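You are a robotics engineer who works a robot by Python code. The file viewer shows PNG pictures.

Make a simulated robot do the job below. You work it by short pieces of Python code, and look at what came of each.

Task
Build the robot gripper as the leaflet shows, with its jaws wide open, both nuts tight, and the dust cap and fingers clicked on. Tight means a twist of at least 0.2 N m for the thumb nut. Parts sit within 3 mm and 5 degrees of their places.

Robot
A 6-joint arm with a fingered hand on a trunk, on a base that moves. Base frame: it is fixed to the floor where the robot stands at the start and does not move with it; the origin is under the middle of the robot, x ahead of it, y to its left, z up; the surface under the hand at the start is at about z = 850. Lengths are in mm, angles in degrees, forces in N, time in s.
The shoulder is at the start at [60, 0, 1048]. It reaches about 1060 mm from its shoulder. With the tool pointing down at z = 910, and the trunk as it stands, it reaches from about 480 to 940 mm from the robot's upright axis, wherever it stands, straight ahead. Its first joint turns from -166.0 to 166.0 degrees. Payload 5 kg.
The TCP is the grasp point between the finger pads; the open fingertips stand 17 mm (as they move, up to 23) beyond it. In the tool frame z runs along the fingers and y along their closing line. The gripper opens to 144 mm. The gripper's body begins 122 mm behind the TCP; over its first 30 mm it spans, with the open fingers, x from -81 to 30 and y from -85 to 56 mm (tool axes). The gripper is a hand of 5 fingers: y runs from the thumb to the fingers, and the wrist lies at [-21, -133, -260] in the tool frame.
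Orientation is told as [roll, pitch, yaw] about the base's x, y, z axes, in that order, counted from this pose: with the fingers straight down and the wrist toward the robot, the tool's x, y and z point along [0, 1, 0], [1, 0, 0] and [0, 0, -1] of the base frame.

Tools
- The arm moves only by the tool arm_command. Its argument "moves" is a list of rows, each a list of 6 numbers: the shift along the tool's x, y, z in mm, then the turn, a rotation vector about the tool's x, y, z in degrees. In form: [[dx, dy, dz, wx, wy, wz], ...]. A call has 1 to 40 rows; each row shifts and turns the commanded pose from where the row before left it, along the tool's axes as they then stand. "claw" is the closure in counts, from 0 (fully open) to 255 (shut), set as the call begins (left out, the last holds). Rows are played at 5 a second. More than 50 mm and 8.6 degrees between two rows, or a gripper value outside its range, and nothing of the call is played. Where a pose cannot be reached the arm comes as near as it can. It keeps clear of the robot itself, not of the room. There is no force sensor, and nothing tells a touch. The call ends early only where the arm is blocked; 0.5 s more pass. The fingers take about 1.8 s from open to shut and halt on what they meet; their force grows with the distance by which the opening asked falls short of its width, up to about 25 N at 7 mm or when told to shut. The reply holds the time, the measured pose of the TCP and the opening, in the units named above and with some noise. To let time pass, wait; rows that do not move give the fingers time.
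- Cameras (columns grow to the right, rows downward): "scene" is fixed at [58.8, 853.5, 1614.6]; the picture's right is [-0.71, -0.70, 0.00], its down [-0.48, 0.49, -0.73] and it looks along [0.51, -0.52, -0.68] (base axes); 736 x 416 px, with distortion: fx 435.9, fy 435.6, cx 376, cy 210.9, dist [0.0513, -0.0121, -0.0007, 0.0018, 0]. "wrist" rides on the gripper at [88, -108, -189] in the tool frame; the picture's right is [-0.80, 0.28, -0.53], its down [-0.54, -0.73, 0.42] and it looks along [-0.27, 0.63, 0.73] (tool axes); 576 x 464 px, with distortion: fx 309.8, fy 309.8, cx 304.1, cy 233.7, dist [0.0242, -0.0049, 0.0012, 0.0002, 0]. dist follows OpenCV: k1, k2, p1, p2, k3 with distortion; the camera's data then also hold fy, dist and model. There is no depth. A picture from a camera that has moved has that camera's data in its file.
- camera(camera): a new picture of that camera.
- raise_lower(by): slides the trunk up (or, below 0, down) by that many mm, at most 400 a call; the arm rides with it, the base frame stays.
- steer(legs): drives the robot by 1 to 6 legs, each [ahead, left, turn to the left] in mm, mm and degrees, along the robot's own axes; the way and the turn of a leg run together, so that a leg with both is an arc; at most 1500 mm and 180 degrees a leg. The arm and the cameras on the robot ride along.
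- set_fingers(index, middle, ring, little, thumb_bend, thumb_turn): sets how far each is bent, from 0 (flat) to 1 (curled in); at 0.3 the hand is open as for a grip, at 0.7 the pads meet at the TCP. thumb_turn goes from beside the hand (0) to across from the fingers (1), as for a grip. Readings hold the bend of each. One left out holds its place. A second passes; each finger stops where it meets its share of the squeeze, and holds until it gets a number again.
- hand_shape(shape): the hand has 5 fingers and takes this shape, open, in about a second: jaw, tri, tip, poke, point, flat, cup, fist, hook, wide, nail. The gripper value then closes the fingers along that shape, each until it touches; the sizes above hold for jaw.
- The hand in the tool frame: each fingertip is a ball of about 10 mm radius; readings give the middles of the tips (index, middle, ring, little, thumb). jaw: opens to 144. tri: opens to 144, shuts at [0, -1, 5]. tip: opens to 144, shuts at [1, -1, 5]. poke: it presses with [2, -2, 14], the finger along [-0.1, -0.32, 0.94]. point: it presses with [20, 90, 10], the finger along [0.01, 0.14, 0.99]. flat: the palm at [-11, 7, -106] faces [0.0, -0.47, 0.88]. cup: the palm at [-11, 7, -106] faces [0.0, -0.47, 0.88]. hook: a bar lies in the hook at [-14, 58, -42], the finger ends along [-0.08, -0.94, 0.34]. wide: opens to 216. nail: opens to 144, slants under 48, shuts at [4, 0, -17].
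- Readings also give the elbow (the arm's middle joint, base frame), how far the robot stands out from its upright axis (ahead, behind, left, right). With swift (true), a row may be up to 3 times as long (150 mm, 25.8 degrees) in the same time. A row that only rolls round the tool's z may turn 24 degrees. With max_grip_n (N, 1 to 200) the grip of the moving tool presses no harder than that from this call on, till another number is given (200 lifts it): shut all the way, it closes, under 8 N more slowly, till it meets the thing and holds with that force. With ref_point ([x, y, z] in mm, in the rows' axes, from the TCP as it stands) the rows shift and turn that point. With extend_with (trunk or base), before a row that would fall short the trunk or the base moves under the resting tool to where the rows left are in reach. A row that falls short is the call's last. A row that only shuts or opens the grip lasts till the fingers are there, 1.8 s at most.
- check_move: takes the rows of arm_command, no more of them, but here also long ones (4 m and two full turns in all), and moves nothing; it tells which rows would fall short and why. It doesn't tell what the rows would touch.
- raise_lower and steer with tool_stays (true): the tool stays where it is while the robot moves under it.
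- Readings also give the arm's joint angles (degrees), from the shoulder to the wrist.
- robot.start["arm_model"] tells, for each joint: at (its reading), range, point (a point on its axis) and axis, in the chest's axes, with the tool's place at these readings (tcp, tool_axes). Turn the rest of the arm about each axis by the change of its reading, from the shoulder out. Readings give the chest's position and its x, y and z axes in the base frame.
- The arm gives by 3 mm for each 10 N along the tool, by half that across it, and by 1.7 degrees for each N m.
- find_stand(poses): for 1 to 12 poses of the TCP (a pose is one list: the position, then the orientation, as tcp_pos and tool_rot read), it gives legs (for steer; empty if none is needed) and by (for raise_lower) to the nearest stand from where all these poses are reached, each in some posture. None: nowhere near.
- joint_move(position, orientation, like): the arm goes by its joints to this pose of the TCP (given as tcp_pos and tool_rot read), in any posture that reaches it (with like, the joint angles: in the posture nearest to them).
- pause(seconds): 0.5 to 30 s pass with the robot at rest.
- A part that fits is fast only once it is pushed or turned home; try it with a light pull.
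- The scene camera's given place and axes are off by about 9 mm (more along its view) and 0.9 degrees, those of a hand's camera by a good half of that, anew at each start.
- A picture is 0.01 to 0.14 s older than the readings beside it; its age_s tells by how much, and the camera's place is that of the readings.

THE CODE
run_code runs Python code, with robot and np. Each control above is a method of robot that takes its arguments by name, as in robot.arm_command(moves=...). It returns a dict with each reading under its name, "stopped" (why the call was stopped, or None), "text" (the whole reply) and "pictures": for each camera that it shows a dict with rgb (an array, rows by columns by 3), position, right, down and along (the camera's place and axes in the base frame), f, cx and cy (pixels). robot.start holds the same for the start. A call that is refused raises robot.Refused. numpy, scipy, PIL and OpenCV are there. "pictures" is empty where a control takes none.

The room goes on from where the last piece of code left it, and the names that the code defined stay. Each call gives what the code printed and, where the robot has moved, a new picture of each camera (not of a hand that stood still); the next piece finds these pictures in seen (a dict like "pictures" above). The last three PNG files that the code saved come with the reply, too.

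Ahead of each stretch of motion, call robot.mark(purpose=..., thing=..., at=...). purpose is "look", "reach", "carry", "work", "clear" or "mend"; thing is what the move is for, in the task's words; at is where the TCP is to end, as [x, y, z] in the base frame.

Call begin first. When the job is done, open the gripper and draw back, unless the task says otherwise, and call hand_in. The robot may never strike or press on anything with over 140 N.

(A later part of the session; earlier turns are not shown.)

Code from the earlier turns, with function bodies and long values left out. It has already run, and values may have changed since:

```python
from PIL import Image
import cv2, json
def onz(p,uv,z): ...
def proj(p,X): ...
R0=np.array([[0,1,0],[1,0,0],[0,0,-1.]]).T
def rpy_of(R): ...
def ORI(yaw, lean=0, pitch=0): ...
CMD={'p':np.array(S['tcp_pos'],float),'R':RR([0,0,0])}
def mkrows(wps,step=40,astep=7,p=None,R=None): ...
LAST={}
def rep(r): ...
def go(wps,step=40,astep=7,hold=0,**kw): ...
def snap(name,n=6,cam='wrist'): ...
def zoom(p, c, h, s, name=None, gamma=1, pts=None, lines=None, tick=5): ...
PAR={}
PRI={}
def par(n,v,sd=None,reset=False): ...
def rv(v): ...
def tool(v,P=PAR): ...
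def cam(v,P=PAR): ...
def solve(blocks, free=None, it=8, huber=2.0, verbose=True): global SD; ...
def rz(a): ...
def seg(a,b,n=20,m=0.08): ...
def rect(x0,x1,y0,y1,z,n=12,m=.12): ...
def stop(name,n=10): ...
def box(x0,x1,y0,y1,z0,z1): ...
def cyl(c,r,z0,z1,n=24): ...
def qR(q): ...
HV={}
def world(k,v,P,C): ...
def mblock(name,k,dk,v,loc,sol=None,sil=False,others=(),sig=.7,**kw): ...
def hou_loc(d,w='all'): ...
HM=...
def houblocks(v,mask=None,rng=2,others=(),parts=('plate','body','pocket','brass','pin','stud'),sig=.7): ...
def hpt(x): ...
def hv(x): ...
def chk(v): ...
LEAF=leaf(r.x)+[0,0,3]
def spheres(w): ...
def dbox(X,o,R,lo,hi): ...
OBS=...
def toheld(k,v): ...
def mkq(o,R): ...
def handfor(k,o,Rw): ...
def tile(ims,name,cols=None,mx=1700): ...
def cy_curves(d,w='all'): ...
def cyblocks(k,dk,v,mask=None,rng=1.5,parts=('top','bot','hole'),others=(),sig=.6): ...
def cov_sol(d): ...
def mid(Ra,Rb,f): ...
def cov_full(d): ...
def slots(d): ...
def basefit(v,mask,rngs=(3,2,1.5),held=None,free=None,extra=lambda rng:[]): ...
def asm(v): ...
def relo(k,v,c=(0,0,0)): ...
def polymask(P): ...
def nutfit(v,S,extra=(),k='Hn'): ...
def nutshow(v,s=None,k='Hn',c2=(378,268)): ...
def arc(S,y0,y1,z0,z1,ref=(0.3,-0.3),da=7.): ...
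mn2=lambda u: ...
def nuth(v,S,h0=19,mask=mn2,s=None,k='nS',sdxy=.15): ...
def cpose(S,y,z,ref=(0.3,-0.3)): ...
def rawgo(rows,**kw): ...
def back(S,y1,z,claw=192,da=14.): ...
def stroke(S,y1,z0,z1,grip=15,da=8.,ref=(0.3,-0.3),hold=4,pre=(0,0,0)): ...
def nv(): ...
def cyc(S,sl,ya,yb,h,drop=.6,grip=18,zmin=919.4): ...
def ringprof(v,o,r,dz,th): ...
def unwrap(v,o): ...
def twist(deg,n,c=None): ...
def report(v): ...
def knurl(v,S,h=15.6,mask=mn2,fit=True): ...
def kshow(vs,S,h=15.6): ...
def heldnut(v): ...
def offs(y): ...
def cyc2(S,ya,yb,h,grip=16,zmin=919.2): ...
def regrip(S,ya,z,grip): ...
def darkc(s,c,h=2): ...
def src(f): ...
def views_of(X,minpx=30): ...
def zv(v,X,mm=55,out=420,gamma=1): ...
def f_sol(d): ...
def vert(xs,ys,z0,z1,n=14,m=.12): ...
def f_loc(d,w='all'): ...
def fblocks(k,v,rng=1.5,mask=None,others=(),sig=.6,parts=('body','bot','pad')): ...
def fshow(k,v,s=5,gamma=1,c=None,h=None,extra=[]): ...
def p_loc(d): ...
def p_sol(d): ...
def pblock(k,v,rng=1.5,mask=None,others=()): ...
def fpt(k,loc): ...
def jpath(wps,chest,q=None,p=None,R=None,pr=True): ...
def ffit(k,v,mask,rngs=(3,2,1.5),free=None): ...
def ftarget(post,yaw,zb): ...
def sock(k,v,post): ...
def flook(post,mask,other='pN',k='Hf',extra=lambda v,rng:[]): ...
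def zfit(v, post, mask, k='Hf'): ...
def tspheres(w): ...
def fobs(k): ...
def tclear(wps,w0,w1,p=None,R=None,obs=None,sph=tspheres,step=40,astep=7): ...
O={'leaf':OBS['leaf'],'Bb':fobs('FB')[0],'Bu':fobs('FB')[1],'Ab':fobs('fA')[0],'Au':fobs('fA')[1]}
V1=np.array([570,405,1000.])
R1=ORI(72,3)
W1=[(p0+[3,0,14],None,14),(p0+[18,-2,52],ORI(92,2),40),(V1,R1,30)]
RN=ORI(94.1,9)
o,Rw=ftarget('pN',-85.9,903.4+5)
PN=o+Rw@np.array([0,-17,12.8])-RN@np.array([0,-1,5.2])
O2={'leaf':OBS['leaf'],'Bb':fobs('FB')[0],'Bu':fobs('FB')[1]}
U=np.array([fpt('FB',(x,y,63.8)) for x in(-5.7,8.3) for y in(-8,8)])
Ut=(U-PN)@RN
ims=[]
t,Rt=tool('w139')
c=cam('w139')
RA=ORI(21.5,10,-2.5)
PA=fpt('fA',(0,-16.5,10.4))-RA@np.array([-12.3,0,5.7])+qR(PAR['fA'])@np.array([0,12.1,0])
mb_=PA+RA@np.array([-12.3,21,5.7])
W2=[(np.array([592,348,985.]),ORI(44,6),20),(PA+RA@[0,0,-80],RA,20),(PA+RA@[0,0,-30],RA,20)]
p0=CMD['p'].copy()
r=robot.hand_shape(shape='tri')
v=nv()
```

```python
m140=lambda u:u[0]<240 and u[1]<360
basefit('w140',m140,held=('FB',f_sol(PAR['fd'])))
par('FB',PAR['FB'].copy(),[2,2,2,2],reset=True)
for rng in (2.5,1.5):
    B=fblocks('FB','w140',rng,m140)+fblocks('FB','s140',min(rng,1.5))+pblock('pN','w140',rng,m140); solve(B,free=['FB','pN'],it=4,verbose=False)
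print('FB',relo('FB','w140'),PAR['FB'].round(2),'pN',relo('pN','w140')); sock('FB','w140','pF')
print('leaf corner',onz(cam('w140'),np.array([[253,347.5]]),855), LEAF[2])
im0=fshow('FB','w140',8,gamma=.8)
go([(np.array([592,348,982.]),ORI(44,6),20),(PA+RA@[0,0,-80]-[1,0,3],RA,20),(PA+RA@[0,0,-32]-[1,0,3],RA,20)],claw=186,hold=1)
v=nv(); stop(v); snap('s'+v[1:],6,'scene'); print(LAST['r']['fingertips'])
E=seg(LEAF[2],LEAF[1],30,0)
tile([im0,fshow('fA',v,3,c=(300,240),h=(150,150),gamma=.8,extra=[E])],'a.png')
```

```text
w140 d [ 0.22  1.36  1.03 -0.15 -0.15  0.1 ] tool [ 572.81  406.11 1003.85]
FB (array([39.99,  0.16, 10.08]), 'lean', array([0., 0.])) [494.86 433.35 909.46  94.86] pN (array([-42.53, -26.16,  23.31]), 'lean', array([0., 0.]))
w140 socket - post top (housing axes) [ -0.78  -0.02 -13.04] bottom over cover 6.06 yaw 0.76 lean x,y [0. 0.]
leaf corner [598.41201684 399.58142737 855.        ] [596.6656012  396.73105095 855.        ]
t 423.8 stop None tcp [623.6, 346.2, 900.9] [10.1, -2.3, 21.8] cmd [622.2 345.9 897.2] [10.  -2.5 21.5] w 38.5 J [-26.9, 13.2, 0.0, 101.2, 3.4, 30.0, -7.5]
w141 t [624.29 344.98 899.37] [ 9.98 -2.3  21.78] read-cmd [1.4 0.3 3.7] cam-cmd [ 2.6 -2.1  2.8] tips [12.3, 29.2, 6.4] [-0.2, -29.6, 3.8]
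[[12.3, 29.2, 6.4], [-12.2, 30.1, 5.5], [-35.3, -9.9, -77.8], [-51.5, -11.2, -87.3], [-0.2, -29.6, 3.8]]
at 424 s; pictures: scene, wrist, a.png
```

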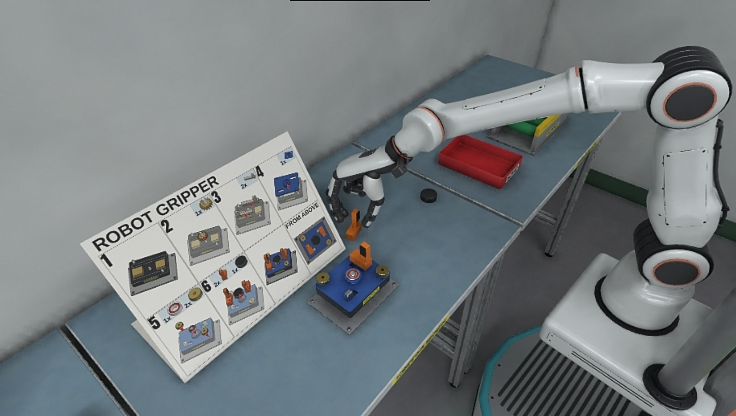

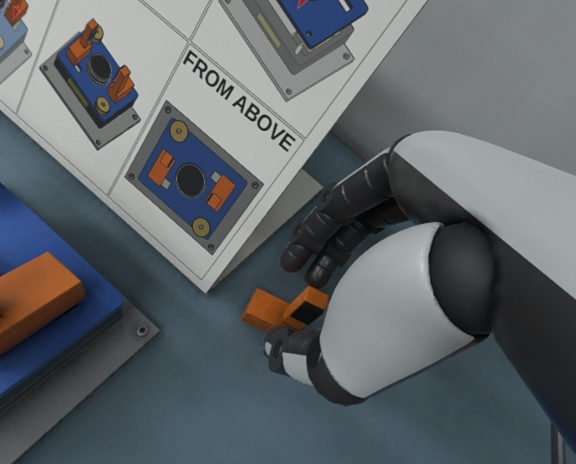

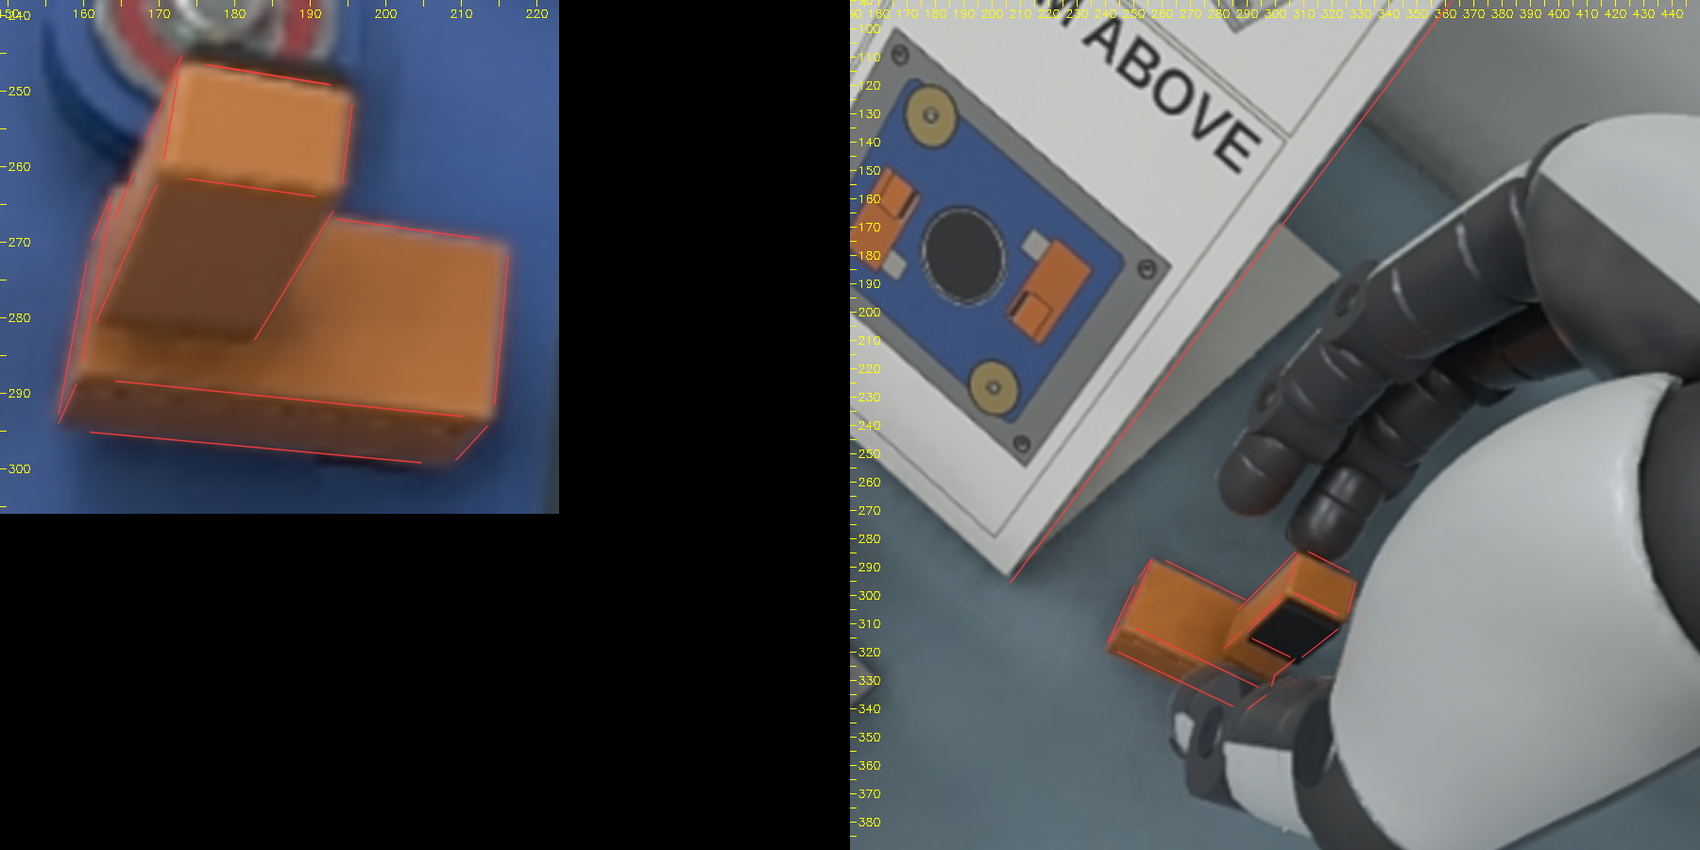

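```python
HM['tri']=polymask([(576,175),(470,135),(410,128),(388,148),(332,182),(296,226),(279,255),(283,270),(296,273),(304,268),(305,280),(315,288),(328,284),(330,290),(322,328),(300,328),(283,323),(268,330),(263,350),(272,375),(335,405),(365,405),(490,338),(560,464),(576,464)])
v='w141'
for rng in (3,2,1.5):
    B=fblocks('fA',v,rng,HM['tri']); solve(B,free=['d_'+v],it=4,verbose=False)
t,Rt=tool(v); print(PAR['d_'+v].round(2),t.round(2)); report(v); im0=fshow('fA',v,7,gamma=.8)
D=RA@Rt.T; pc=CMD['p']+(PA+[0,0,.3]-t); Rc=D@CMD['R']; print(pc,rpy_of(Rc))
go([(pc+RA@[0,0,-12],Rc,11),(pc,Rc,6)],hold=1)
v=nv(); stop(v); snap('s'+v[1:],6,'scene'); PAR['d_'+v][:]=PAR['d_w141']
for rng in (3,2,1.5):
    B=fblocks('fA',v,rng,HM['tri']); solve(B,free=['d_'+v],it=4,verbose=False)
t,Rt=tool(v); report(v)
for nm,b in (('idx',(12.3,21,5.3)),('mid',(-12.3,21,5.7)),('th',(0,-22,2.8))): print(nm,(qR(PAR['fA']).T@(t+Rt@np.array(b)-PAR['fA'][:3])).round(1))
tile([im0,fshow('fA',v,6,c=(295,290),h=(60,60),gamma=.8)],'a.png')
```

```text
[ 0.67  0.82  0.86  0.03 -0.   -0.01] [624.97 345.8  900.23]
  in tool axes: fit-cmd [-0.6   2.7  -3.06] yaw lag [-0.    0.19  0.27] tips [12.3, 29.2, 6.4] [-0.2, -29.6, 3.8]
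[619.58940015 351.64088157 866.00582603] [10.00200726 -2.68725333 21.22982251]
t 424.9 stop None tcp [620.8, 353.6, 868.0] [10.2, -2.4, 21.3] cmd [619.6 351.6 866. ] [10.  -2.7 21.2] w 38.5 J [-27.8, 15.0, 0.0, 103.6, 4.6, 24.7, -5.1]
w142 t [622.13 352.21 867.49] [10.14 -2.5  21.17] read-cmd [1.2 2.  2. ] cam-cmd [4.  0.7 2.5] tips [12.3, 29.2, 6.4] [-0.2, -29.6, 3.8]
  in tool axes: fit-cmd [ 0.82  3.32 -2.46] yaw lag [ 0.16  0.17 -0.06] tips [12.3, 29.2, 6.4] [-0.2, -29.6, 3.8]
idx [-21.5 -29.9  15.3]
mid [-21.5  -5.8  10.5]
th [ 21.6 -17.6  13.7]
at 425 s; pictures: scene, wrist, a.png
```

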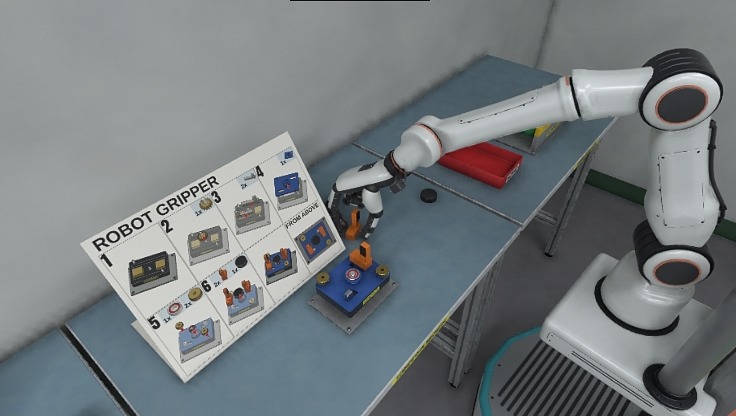

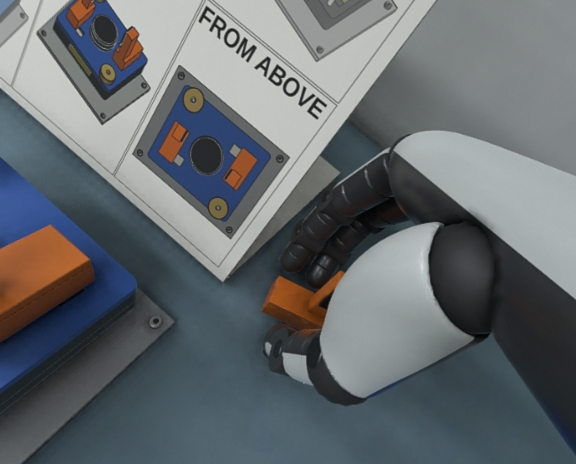

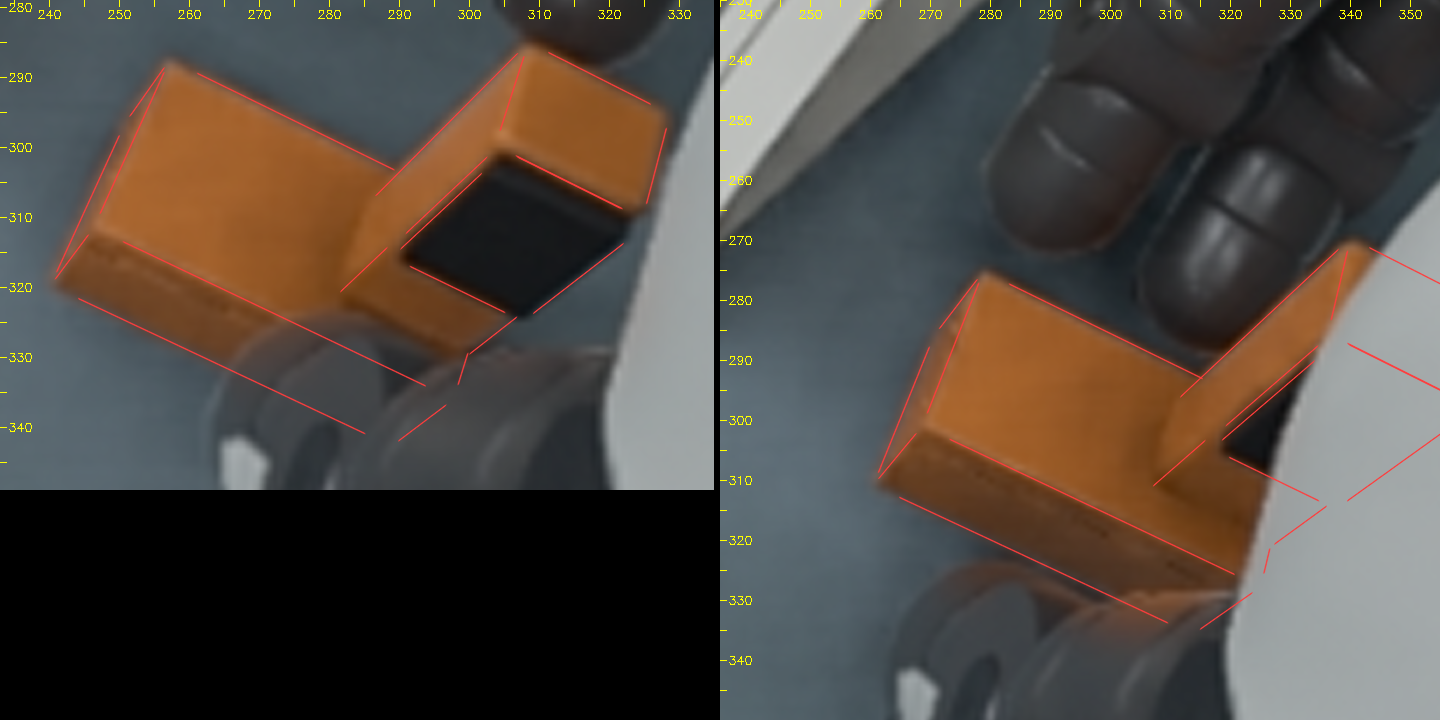

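```python
go([],hold=6,claw=255,max_grip_n=20)
v=nv(); stop(v); print(LAST['r']['fingertips']); snap('s'+v[1:],8,'scene'); HV['s'+v[1:]]=v
PAR['d_'+v][:]=PAR['d_w142']
o,R_=toheld('fA',v); par('Hg',mkq(o,R_),[2,1.5,1,3,3,3],reset=True); print(PAR['Hg'].round(2))
Image.fromarray(fshow('Hg',v,8,c=(300,290),h=(60,55),gamma=.7)).save('a.png')
```

```text
t 427.2 stop None tcp [620.9, 353.5, 868.2] [10.2, -2.4, 21.3] cmd [619.6 351.6 866. ] [10.  -2.7 21.2] w 16.4 J [-27.8, 15.0, 0.0, 103.6, 4.6, 24.6, -5.1]
w143 t [622.19 352.14 867.58] [10.12 -2.52 21.17] read-cmd [1.3 1.9 2.2] cam-cmd [4.1 0.5 2.5] tips [11.2, 15.4, 6.2] [0.4, -20.8, 4.0]
[[11.2, 15.4, 6.2], [-12.0, 16.6, 4.2], [-35.1, -8.0, -91.0], [-51.9, -9.0, -100.6], [0.4, -20.8, 4.0]]
[  -0.98  -19.7   -14.19 -179.9   -10.14    2.54]
at 427 s; pictures: scene, wrist, a.png
```

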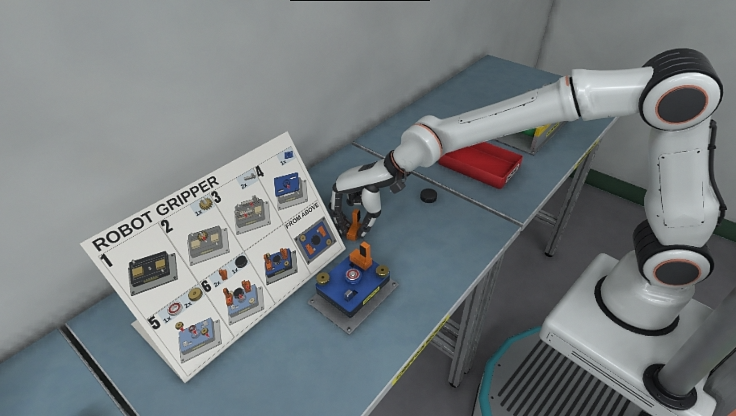

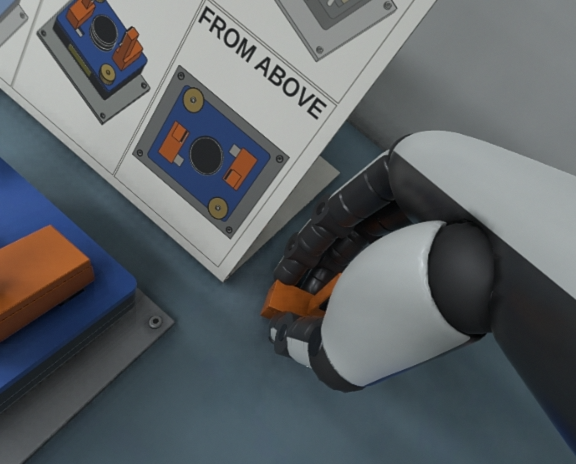

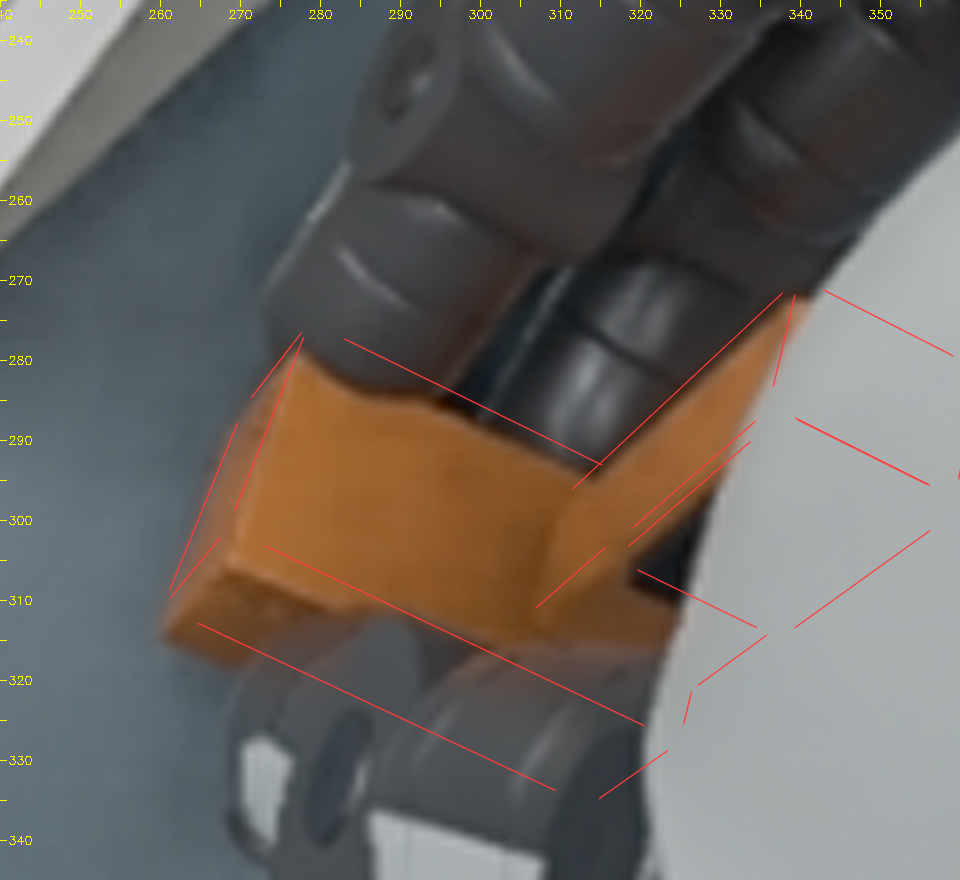

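```python
Gp=np.array([(255,318),(262,290),(272,281),(277,281),(276,286),(297,288),(297,284),(312,290),(334,270),(339,271),(330,288),(324,305),(322,313),(303,314),(291,308),(280,309),(272,316),(266,322)],np.float32)
HM['gin']=lambda u: cv2.pointPolygonTest(Gp,(float(u[0]),float(u[1])),False)>=0
HM['gA']=polymask([(576,175),(470,135),(410,128),(388,148),(332,182),(296,226),(272,268),(274,280),(262,290),(255,318),(268,322),(267,340),(275,355),(335,395),(365,395),(490,338),(560,464),(576,464)])
par('fA2',PAR['fA'].copy(),[3,3,.1,3],reset=True)
for rng in (4,2.5,1.5):
    B=fblocks('fA2','w143',rng,HM['gin']); solve(B,free=['fA2'],it=4,verbose=False)
print(PAR['fA2'].round(2),PAR['fA'].round(2),SD['fA2'].round(2))
o,R_=toheld('fA2','w143'); q=mkq(o,R_); q[3]%=360; par('Hg',q,[.5,.5,.4,1,.7,.7],reset=True); print(q.round(2)); im0=fshow('Hg','w143',8,c=(300,290),h=(50,45),gamma=.7)
ffit('Hg','w143',HM['gin'],(1.5,1.2))
tile([im0,fshow('Hg','w143',8,c=(300,290),h=(50,45),gamma=.7)],'a.png')
o,Rw=ftarget('pN',-85.9,922.7+12); p1,RN=handfor('Hg',o,Rw); print(p1,rpy_of(RN))
p0=CMD['p'].copy(); Rc=CMD['R'].copy()
W3=[(p0+[0,-2,12],Rc,12),(p0+[-5,-14,60],Rc,40),(np.array([590,365,985.]),mid(Rc,RN,.3),40),(np.array([555,450,1003.]),mid(Rc,RN,.65),40),(np.array([510,510,1003.]),mid(Rc,RN,.95),35),(p1+[6,2,22],RN,30),(p1,RN,12)]
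def gsph(w):
    q=PAR['Hg']; X=np.array([(x,y,z) for x in(-6,6) for y in(-30,-15,3) for z in(5,)]+[(0,0,55)],float); X=(X@qR(q).T+q[:3])@R0
    return np.r_[tspheres(w),np.c_[X,[7]*len(X)]]
O2={'leaf':OBS['leaf'],'Bb':fobs('FB')[0],'Bu':fobs('FB')[1],'top':(PAR['hou'][:3],rz(-85.9),(-63,-53,-48),(63,53,23.4))}
tclear(W3,20,20,obs=O2,sph=gsph); jpath(W3,948)
```

```text
[ 627.02  336.5   851.33 -156.07] [ 628.4   337.24  851.33 -158.51] [0.15 0.05 0.1  0.38]
[ -2.53 -19.87 -14.09 182.53 -10.14   2.54]
Hg [ -2.51 -19.87 -14.11 182.56 -10.13   2.5 ] sd [0.25 0.15 0.34 0.37 0.23 0.39]
[472.02266003 517.02860656 952.17271645] [10.13365928 -2.48348849 91.32384791]
20 rows {'leaf': (12.9, 3, 0), 'Bb': (43.6, 8, 19), 'Bu': (23.3, 8, 19), 'top': (9.9, 23, 19)}
err 0.0 end [-38.  28.   0.  74.  19.  78. -85.] min|q5| 24.0 maxstep [ 1.  3.  0.  4.  5.  5. 11.]
at 427 s; pictures: a.png
```

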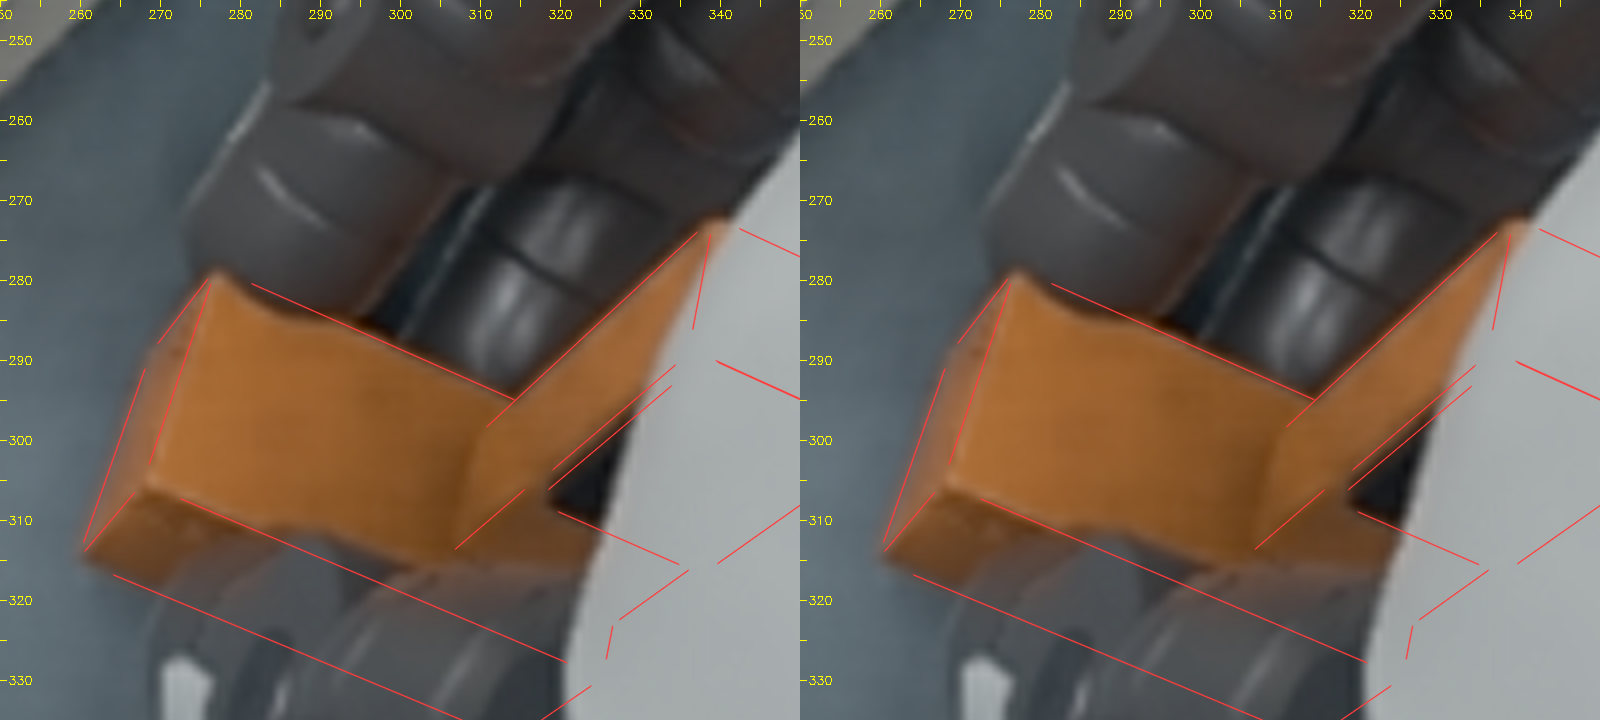

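```python
robot.mark(purpose='carry',thing='finger',at=[float(x) for x in (p1-[0,0,26]).round(1)])
off_=np.array([1.7,.3,1.8])
W3[-2]=(p1+[6,2,22]-off_,RN,30); W3[-1]=(p1-off_,RN,11)
go(W3,hold=2)
def glook(k='Hg',post='pN'):
    v=nv(); stop(v); snap('s'+v[1:],8,'scene'); HV['s'+v[1:]]=v
    oth=('FB',f_sol(PAR['fd']))
    for rng in (3,2,1.5):
        ot=[oth,(k,f_sol(PAR['fd']))]
        B=houblocks(v,HM['gA'],rng,[('cv',cov_full(PAR['covd']))]+ot,('plate',))
        B+=[mblock('cp','cv','covd',v,lambda d:rect(-d[0],d[0],-d[1],d[1],0,60,.07),cov_sol,mode='rgb',rng=rng,mask=HM['gA'],sig=.7,thr=4,others=ot+[('hou',[cyl((46,-40),13,4,20),cyl((-46,40),13,4,20)])])]
        solve(B,free=['d_'+v],it=4,verbose=False)
    print('d',PAR['d_'+v].round(2),'tool',tool(v)[0].round(2)); report(v)
    ffit(k,v,HM['gin'],(3,2,1.3)); sock(k,v,post); return v
def gshow(v,k='Hg'):
    ex=world('cv',v,PAR,rect(-63.2,63.2,-49.3,49.3,0))+world('hou',v,PAR,hou_loc(PAR['houd'],'plate'))+world('pN',v,PAR,p_loc(PAR['pd']))
    tile([fshow(k,v,4,c=(275,335),h=(120,125),gamma=.8,extra=ex),fshow(k,'s'+v[1:],12,c=(352,280),h=(32,41),gamma=.8,extra=ex)],'a.png')
v=glook(); gshow(v)
```

```text
t 432.0 stop None tcp [471.6, 520.2, 953.9] [10.4, -2.5, 91.4] cmd [470.3 516.7 950.4] [10.1 -2.5 91.3] w 16.4 J [-38.0, 27.9, 0.0, 73.1, 18.5, 78.2, -84.8]
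w144 t [472.7  518.33 952.79] [10.43 -2.41 91.21] read-cmd [1.3 3.5 3.5] cam-cmd [3.5 2.2 3.7] tips [11.2, 15.4, 6.2] [0.4, -20.8, 4.0]
d [-0.02  2.26 -1.55  0.03  0.05 -0.03] tool [472.68 520.59 951.25]
  in tool axes: fit-cmd [-2.26  3.84 -1.14] yaw lag [ 0.35  0.05 -0.15] tips [11.2, 15.4, 6.2] [0.4, -20.8, 4.0]
Hg [ -2.4  -20.04 -14.21 182.22 -10.17   2.59] sd [0.25 0.16 0.35 0.38 0.24 0.4 ]
w144 socket - post top (housing axes) [-3.78  0.96 11.  ] bottom over cover 30.28 yaw -0.46 lean x,y [-0.13  0.32]
at 432 s; pictures: scene, wrist, a.png
```

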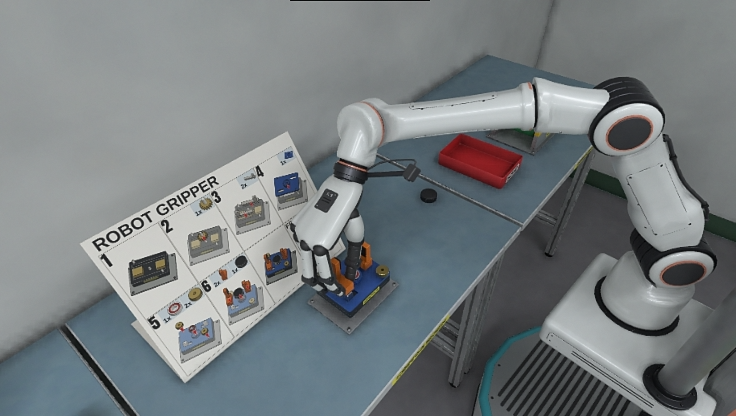

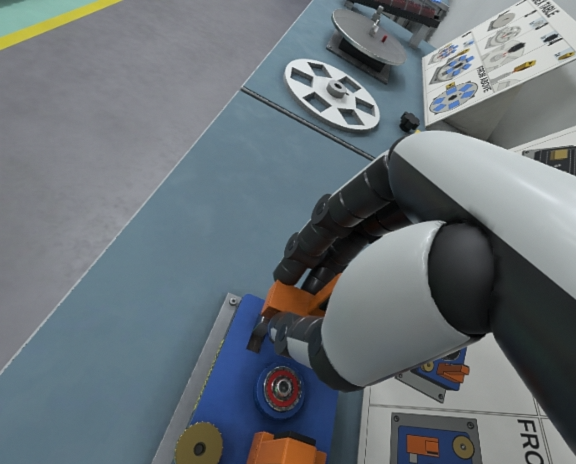

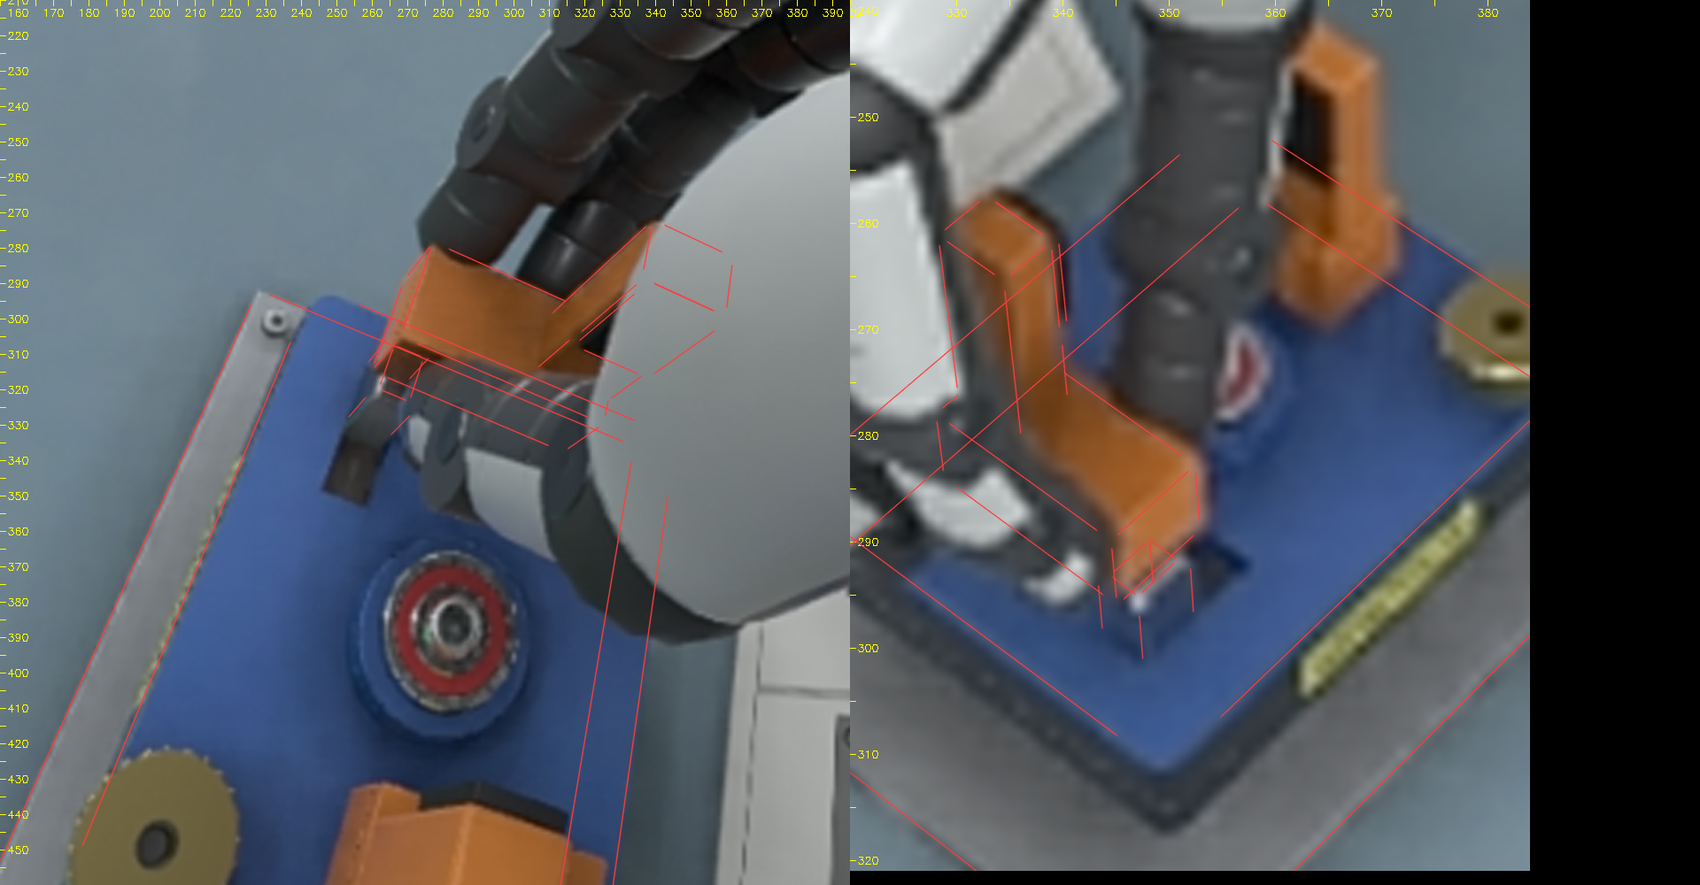

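```python
print(PAR['bs'],PAR['brgd'],relo('bs','w144'))
par('bz',np.r_[hpt((0,0,18.8)),0],[.3,.3,.3,.01],reset=True)
# calibrate the seated bearing from earlier well-fitted views
for rng in (2,1.3):
    B=sum([cyblocks('bz','brgd',v_,m_,rng,('top','red')) for v_,m_ in (('w80',HM['tipn']),('w84',HM['tipn']),('w97',HM['tipn']),('w91',HM['tipn']))],[])+cyblocks('bz','brgd','w133',HM['fB'],rng,('top','red'),others=[('Hf',f_sol(PAR['fd']))])
    solve(B,free=['bz'],it=4,verbose=False)
print(relo('bz','w144'))
def gblocks(v,rng,k='Hg',mask=None):
    mask=mask or HM['gA']; ot=[('FB',f_sol(PAR['fd']))]+([(k,f_sol(PAR['fd']))] if k else [])
    B=houblocks(v,mask,rng,[('cv',cov_full(PAR['covd']))]+ot,('plate',))
    B+=[mblock('cp','cv','covd',v,lambda d:rect(-d[0],d[0],-d[1],d[1],0,60,.07)+slots(d),cov_sol,mode='rgb',rng=rng,mask=mask,sig=.7,thr=4,others=ot+[('hou',[cyl((46,-40),13,4,20),cyl((-46,40),13,4,20),box(-49.2,-35.2,-31.5,-21.5,0,23.4)])])]
    B+=cyblocks('bz','brgd',v,mask,rng,('top','red'),others=ot)
    return B
def gfit(v,k='Hg',post='pN'):
    for rng in (3,2,1.5): solve(gblocks(v,rng,k),free=['d_'+v],it=4,verbose=False)
    print('d',PAR['d_'+v].round(2),SD['d_'+v].round(2),'tool',tool(v)[0].round(2)); report(v)
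    ffit(k,v,HM['gin'],(3,2,1.3)); return sock(k,v,post)
def glook(k='Hg',post='pN'):
    v=nv(); stop(v); snap('s'+v[1:],8,'scene'); HV['s'+v[1:]]=v; gfit(v,k,post); return v
def gshow(v,k='Hg'):
    ex=world('cv',v,PAR,rect(-63.2,63.2,-49.3,49.3,0)+slots(PAR['covd']))+world('hou',v,PAR,hou_loc(PAR['houd'],'plate'))+world('pN',v,PAR,p_loc(PAR['pd']))+world('bz',v,PAR,cy_curves(PAR['brgd'],'red')+cy_curves(PAR['brgd'],'top'))
    tile([fshow(k,v,6,c=(280,345),h=(70,85),gamma=.8,extra=ex),fshow(k,'s'+v[1:],12,c=(352,280),h=(32,41),gamma=.8,extra=ex)],'a.png')
gfit('w144'); gshow('w144')
```

```text
[492.18734045 473.27693539 918.19871562  -0.00000006  -1.67212709  -1.51944786] [13.81008191  7.92828008  5.85140119 11.51882248  8.09245536] (array([-0.03,  0.35, 18.82]), 'lean', array([-1.8, -1.4]))
(array([-0.48,  0.39, 17.97]), 'lean', array([0., 0.]))
d [-0.14  2.75 -1.79 -0.02  0.05  0.04] [0.09 0.08 0.23 0.06 0.05 0.05] tool [472.56 521.08 951.  ]
  in tool axes: fit-cmd [-2.21  4.32 -0.87] yaw lag [ 0.34  0.09 -0.08] tips [11.2, 15.4, 6.2] [0.4, -20.8, 4.0]
Hg [ -2.4  -20.04 -14.21 182.22 -10.17   2.59] sd [0.25 0.16 0.35 0.38 0.24 0.4 ]
w144 socket - post top (housing axes) [-4.25  0.88 10.76] bottom over cover 30.04 yaw -0.39 lean x,y [-0.17  0.31]
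at 432 s; pictures: a.png
```

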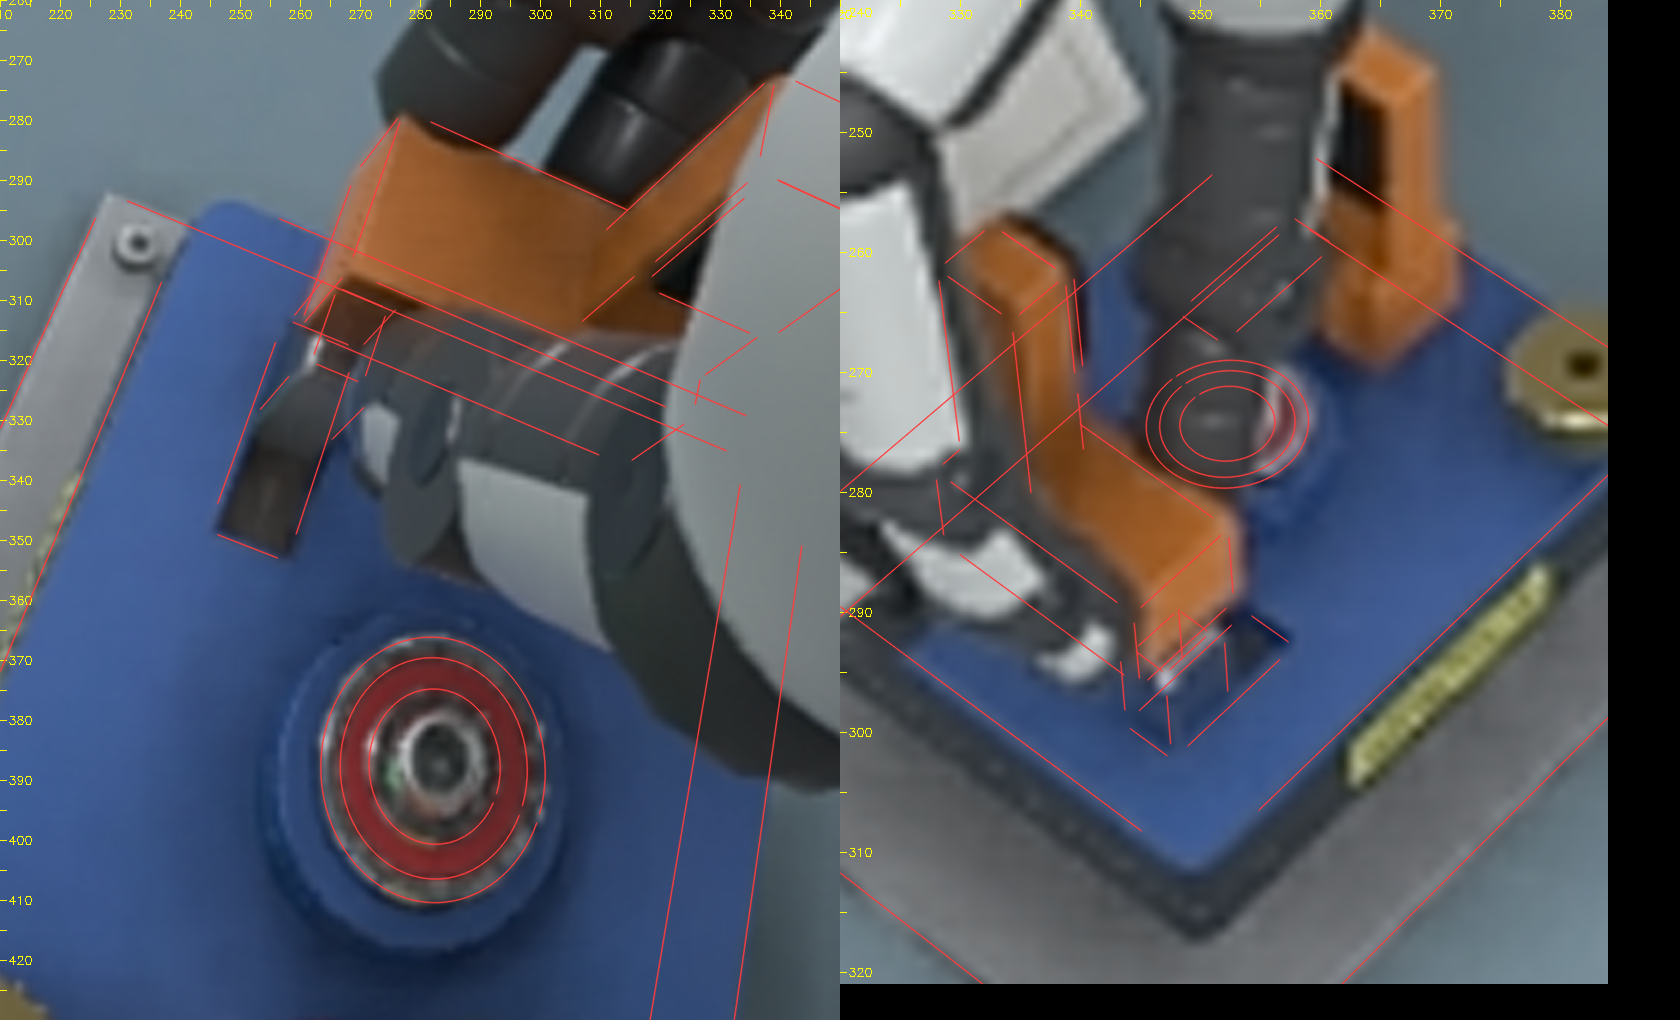

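```python
SC0=PAR['scene'].copy(); SCP=PRI['scene']
def smask(v):
    t,Rt=tool(v); c=cam('s'+v[1:]); S_=np.array([(11,16,5,11.5),(12,28,-8,13),(13,38,-22,13),(16,46,-45,14),(-12,16,5,11.5),(-12,28,-8,13),(-12,38,-22,13),(-10,46,-45,14),(0,-21,4,12),(0,-28,-10,14),(0,-36,-25,15),(0,-44,-42,16),(3,-55,-65,24),(3,-55,-90,31),(-42,40,-50,16),(-64,35,-58,16),(18,45,-70,16),(-10,45,-70,20),(-40,45,-80,22),(-66,40,-85,20)],float)
    X=S_[:,:3]@Rt.T+t; uv=proj(c,X).reshape(-1,2); rr_=S_[:,3]*c['f']/((X-c['position'])@c['along'])
    return uv,rr_
def sblocks(v,rng,k='Hg'):
    s='s'+v[1:]; uv,rr_=smask(v); mall=lambda u:(np.linalg.norm(uv-u,axis=1)>rr_+1).all()
    front=[0,1,2,3,4,5,6,7,14,15,16,17,18,19]; mf=lambda u:(np.linalg.norm(uv[front]-u,axis=1)>rr_[front]).all()
    ot=[('FB',f_sol(PAR['fd'])),(k,f_sol(PAR['fd']))]
    B=[mblock('cp','cv','covd',s,lambda d:rect(-d[0],d[0],-d[1],d[1],0,90,.07),cov_sol,mode='rgb',rng=rng,mask=mall,sig=.5,thr=4,others=ot+[('hou',[cyl((46,-40),14,4,20),cyl((-46,40),14,4,20)])])]
    B+=houblocks(s,mall,rng,[('cv',cov_full(PAR['covd']))]+ot,('plate',))
    F=[mblock(k+'s',k,'fd',s,lambda d:f_loc(d,'body')+f_loc(d,'bot'),f_sol,sil=True,mode='red',rng=rng,mask=mf,thr=5,sig=.35)]
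    return B,F
def joint(v,k='Hg',post='pN'):
    PAR['scene'][:]=SC0; PRI['scene']=(SC0.copy(),np.array([1,1,1,.05,.05,.05]))
    for rng in (1.5,1.2):
        B,F=sblocks(v,rng,k); solve(B,free=['scene'],it=3,verbose=False)
    print('scene shift',(PAR['scene']-SC0).round(2))
    for rng in (2,1.5,1.2):
        B,F=sblocks(v,rng,k); solve(F+gblocks(v,rng,k)+fblocks(k,v,rng,HM['gin']),free=['d_'+v,k],it=4,verbose=False)
    print('joint d',PAR['d_'+v].round(2),PAR[k].round(2),'n',len(F[0][2](PAR)),'rms px',(F[0][2](PAR).std()*.35).round(2)); return sock(k,v,post)
joint('w144'); gshow('w144')
```

```text
scene shift [ 1.08 -0.46  0.3   0.    0.    0.02]
joint d [-0.32  2.5  -0.92  0.    0.05  0.03] [ -3.14 -19.63 -12.9  182.68 -10.21   2.99] n 34 rms px 0.35
w144 socket - post top (housing axes) [-3.01  0.47 12.95] bottom over cover 32.24 yaw 0.09 lean x,y [-0.55  0.29]
at 432 s; pictures: a.png
```

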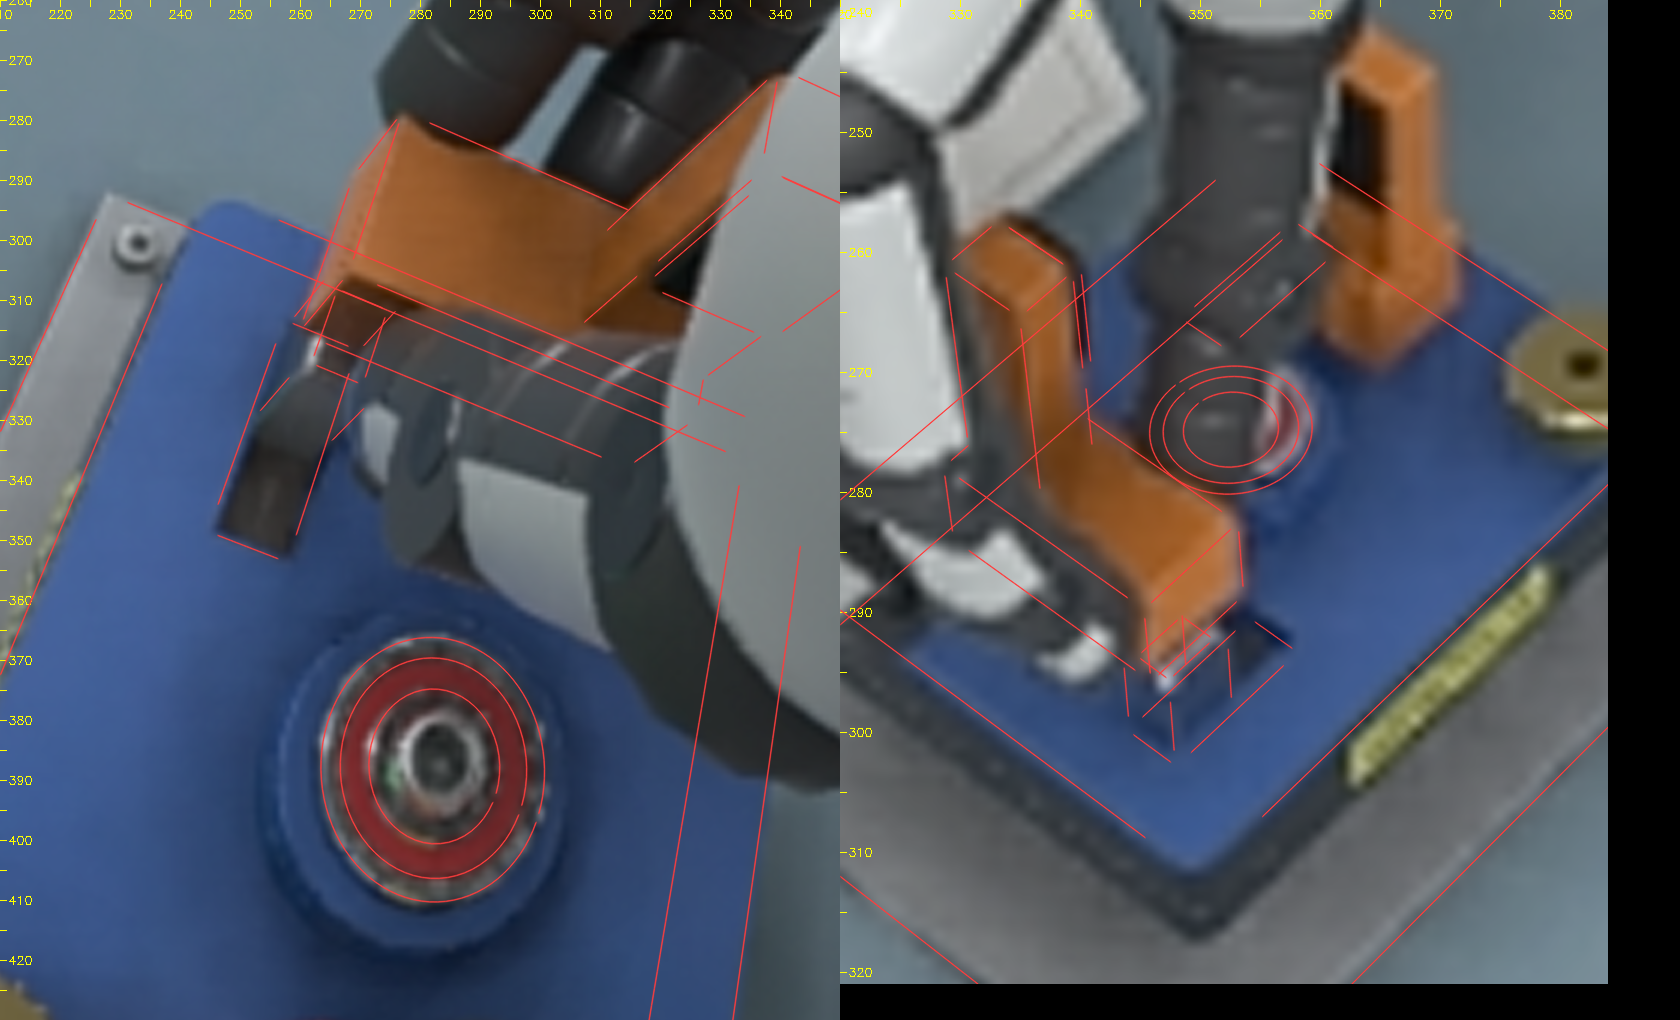

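```python
par('pN',np.r_[hpt((-42.3,-26.4,23.2)),-85.95],[1,1,.2,.7],reset=True)
PAR['Hg'][:]=[-2.7,-19.87,-13.7,182.45,-10.19,2.75]; PRI['Hg']=(PAR['Hg'].copy(),np.array([.5,.5,.35,1,.7,.7]))
p0=CMD['p'].copy(); d=hv((3.8,-.9,0)); Rc=CMD['R']
go([(p0+d+[0,0,-4],Rc,6),(p0+d+[0,0,-9.2],Rc,3)],hold=2)
v=glook(); keepH=PAR['Hg'].copy(); joint(v); gshow(v)
```

```text
t 433.1 stop None tcp [471.0, 515.7, 945.3] [10.4, -2.2, 91.3] cmd [469.7 512.9 941.2] [10.1 -2.5 91.3] w 16.4 J [-37.6, 27.9, 0.0, 74.5, 19.3, 77.2, -85.7]
w145 t [472.14 514.28 943.47] [10.47 -2.39 91.3 ] read-cmd [1.3 2.8 4.1] cam-cmd [3.6 2.3 2.8] tips [11.2, 15.4, 6.2] [0.4, -20.8, 4.0]
d [ 1.46  3.11 -1.94 -0.01  0.01  0.01] [0.08 0.08 0.23 0.06 0.05 0.05] tool [473.6  517.39 941.53]
  in tool axes: fit-cmd [-3.9   4.44 -0.89] yaw lag [ 0.35  0.11 -0.02] tips [11.2, 15.4, 6.2] [0.4, -20.8, 4.0]
Hg [ -2.62 -19.92 -13.86 182.15 -10.25   2.63] sd [0.24 0.15 0.31 0.37 0.23 0.4 ]
w145 socket - post top (housing axes) [-0.52  1.82  1.71] bottom over cover 20.89 yaw -0.4 lean x,y [-0.23  0.25]
scene shift [ 1.25 -0.55 -0.04  0.01  0.01  0.01]
joint d [ 1.29  2.88 -1.1  -0.    0.03  0.01] [ -3.07 -19.7  -13.02 182.4  -10.22   3.  ] n 34 rms px 0.34
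w145 socket - post top (housing axes) [0.3  1.54 3.42] bottom over cover 22.6 yaw -0.12 lean x,y [-0.58  0.3 ]
at 433 s; pictures: scene, wrist, a.png
```

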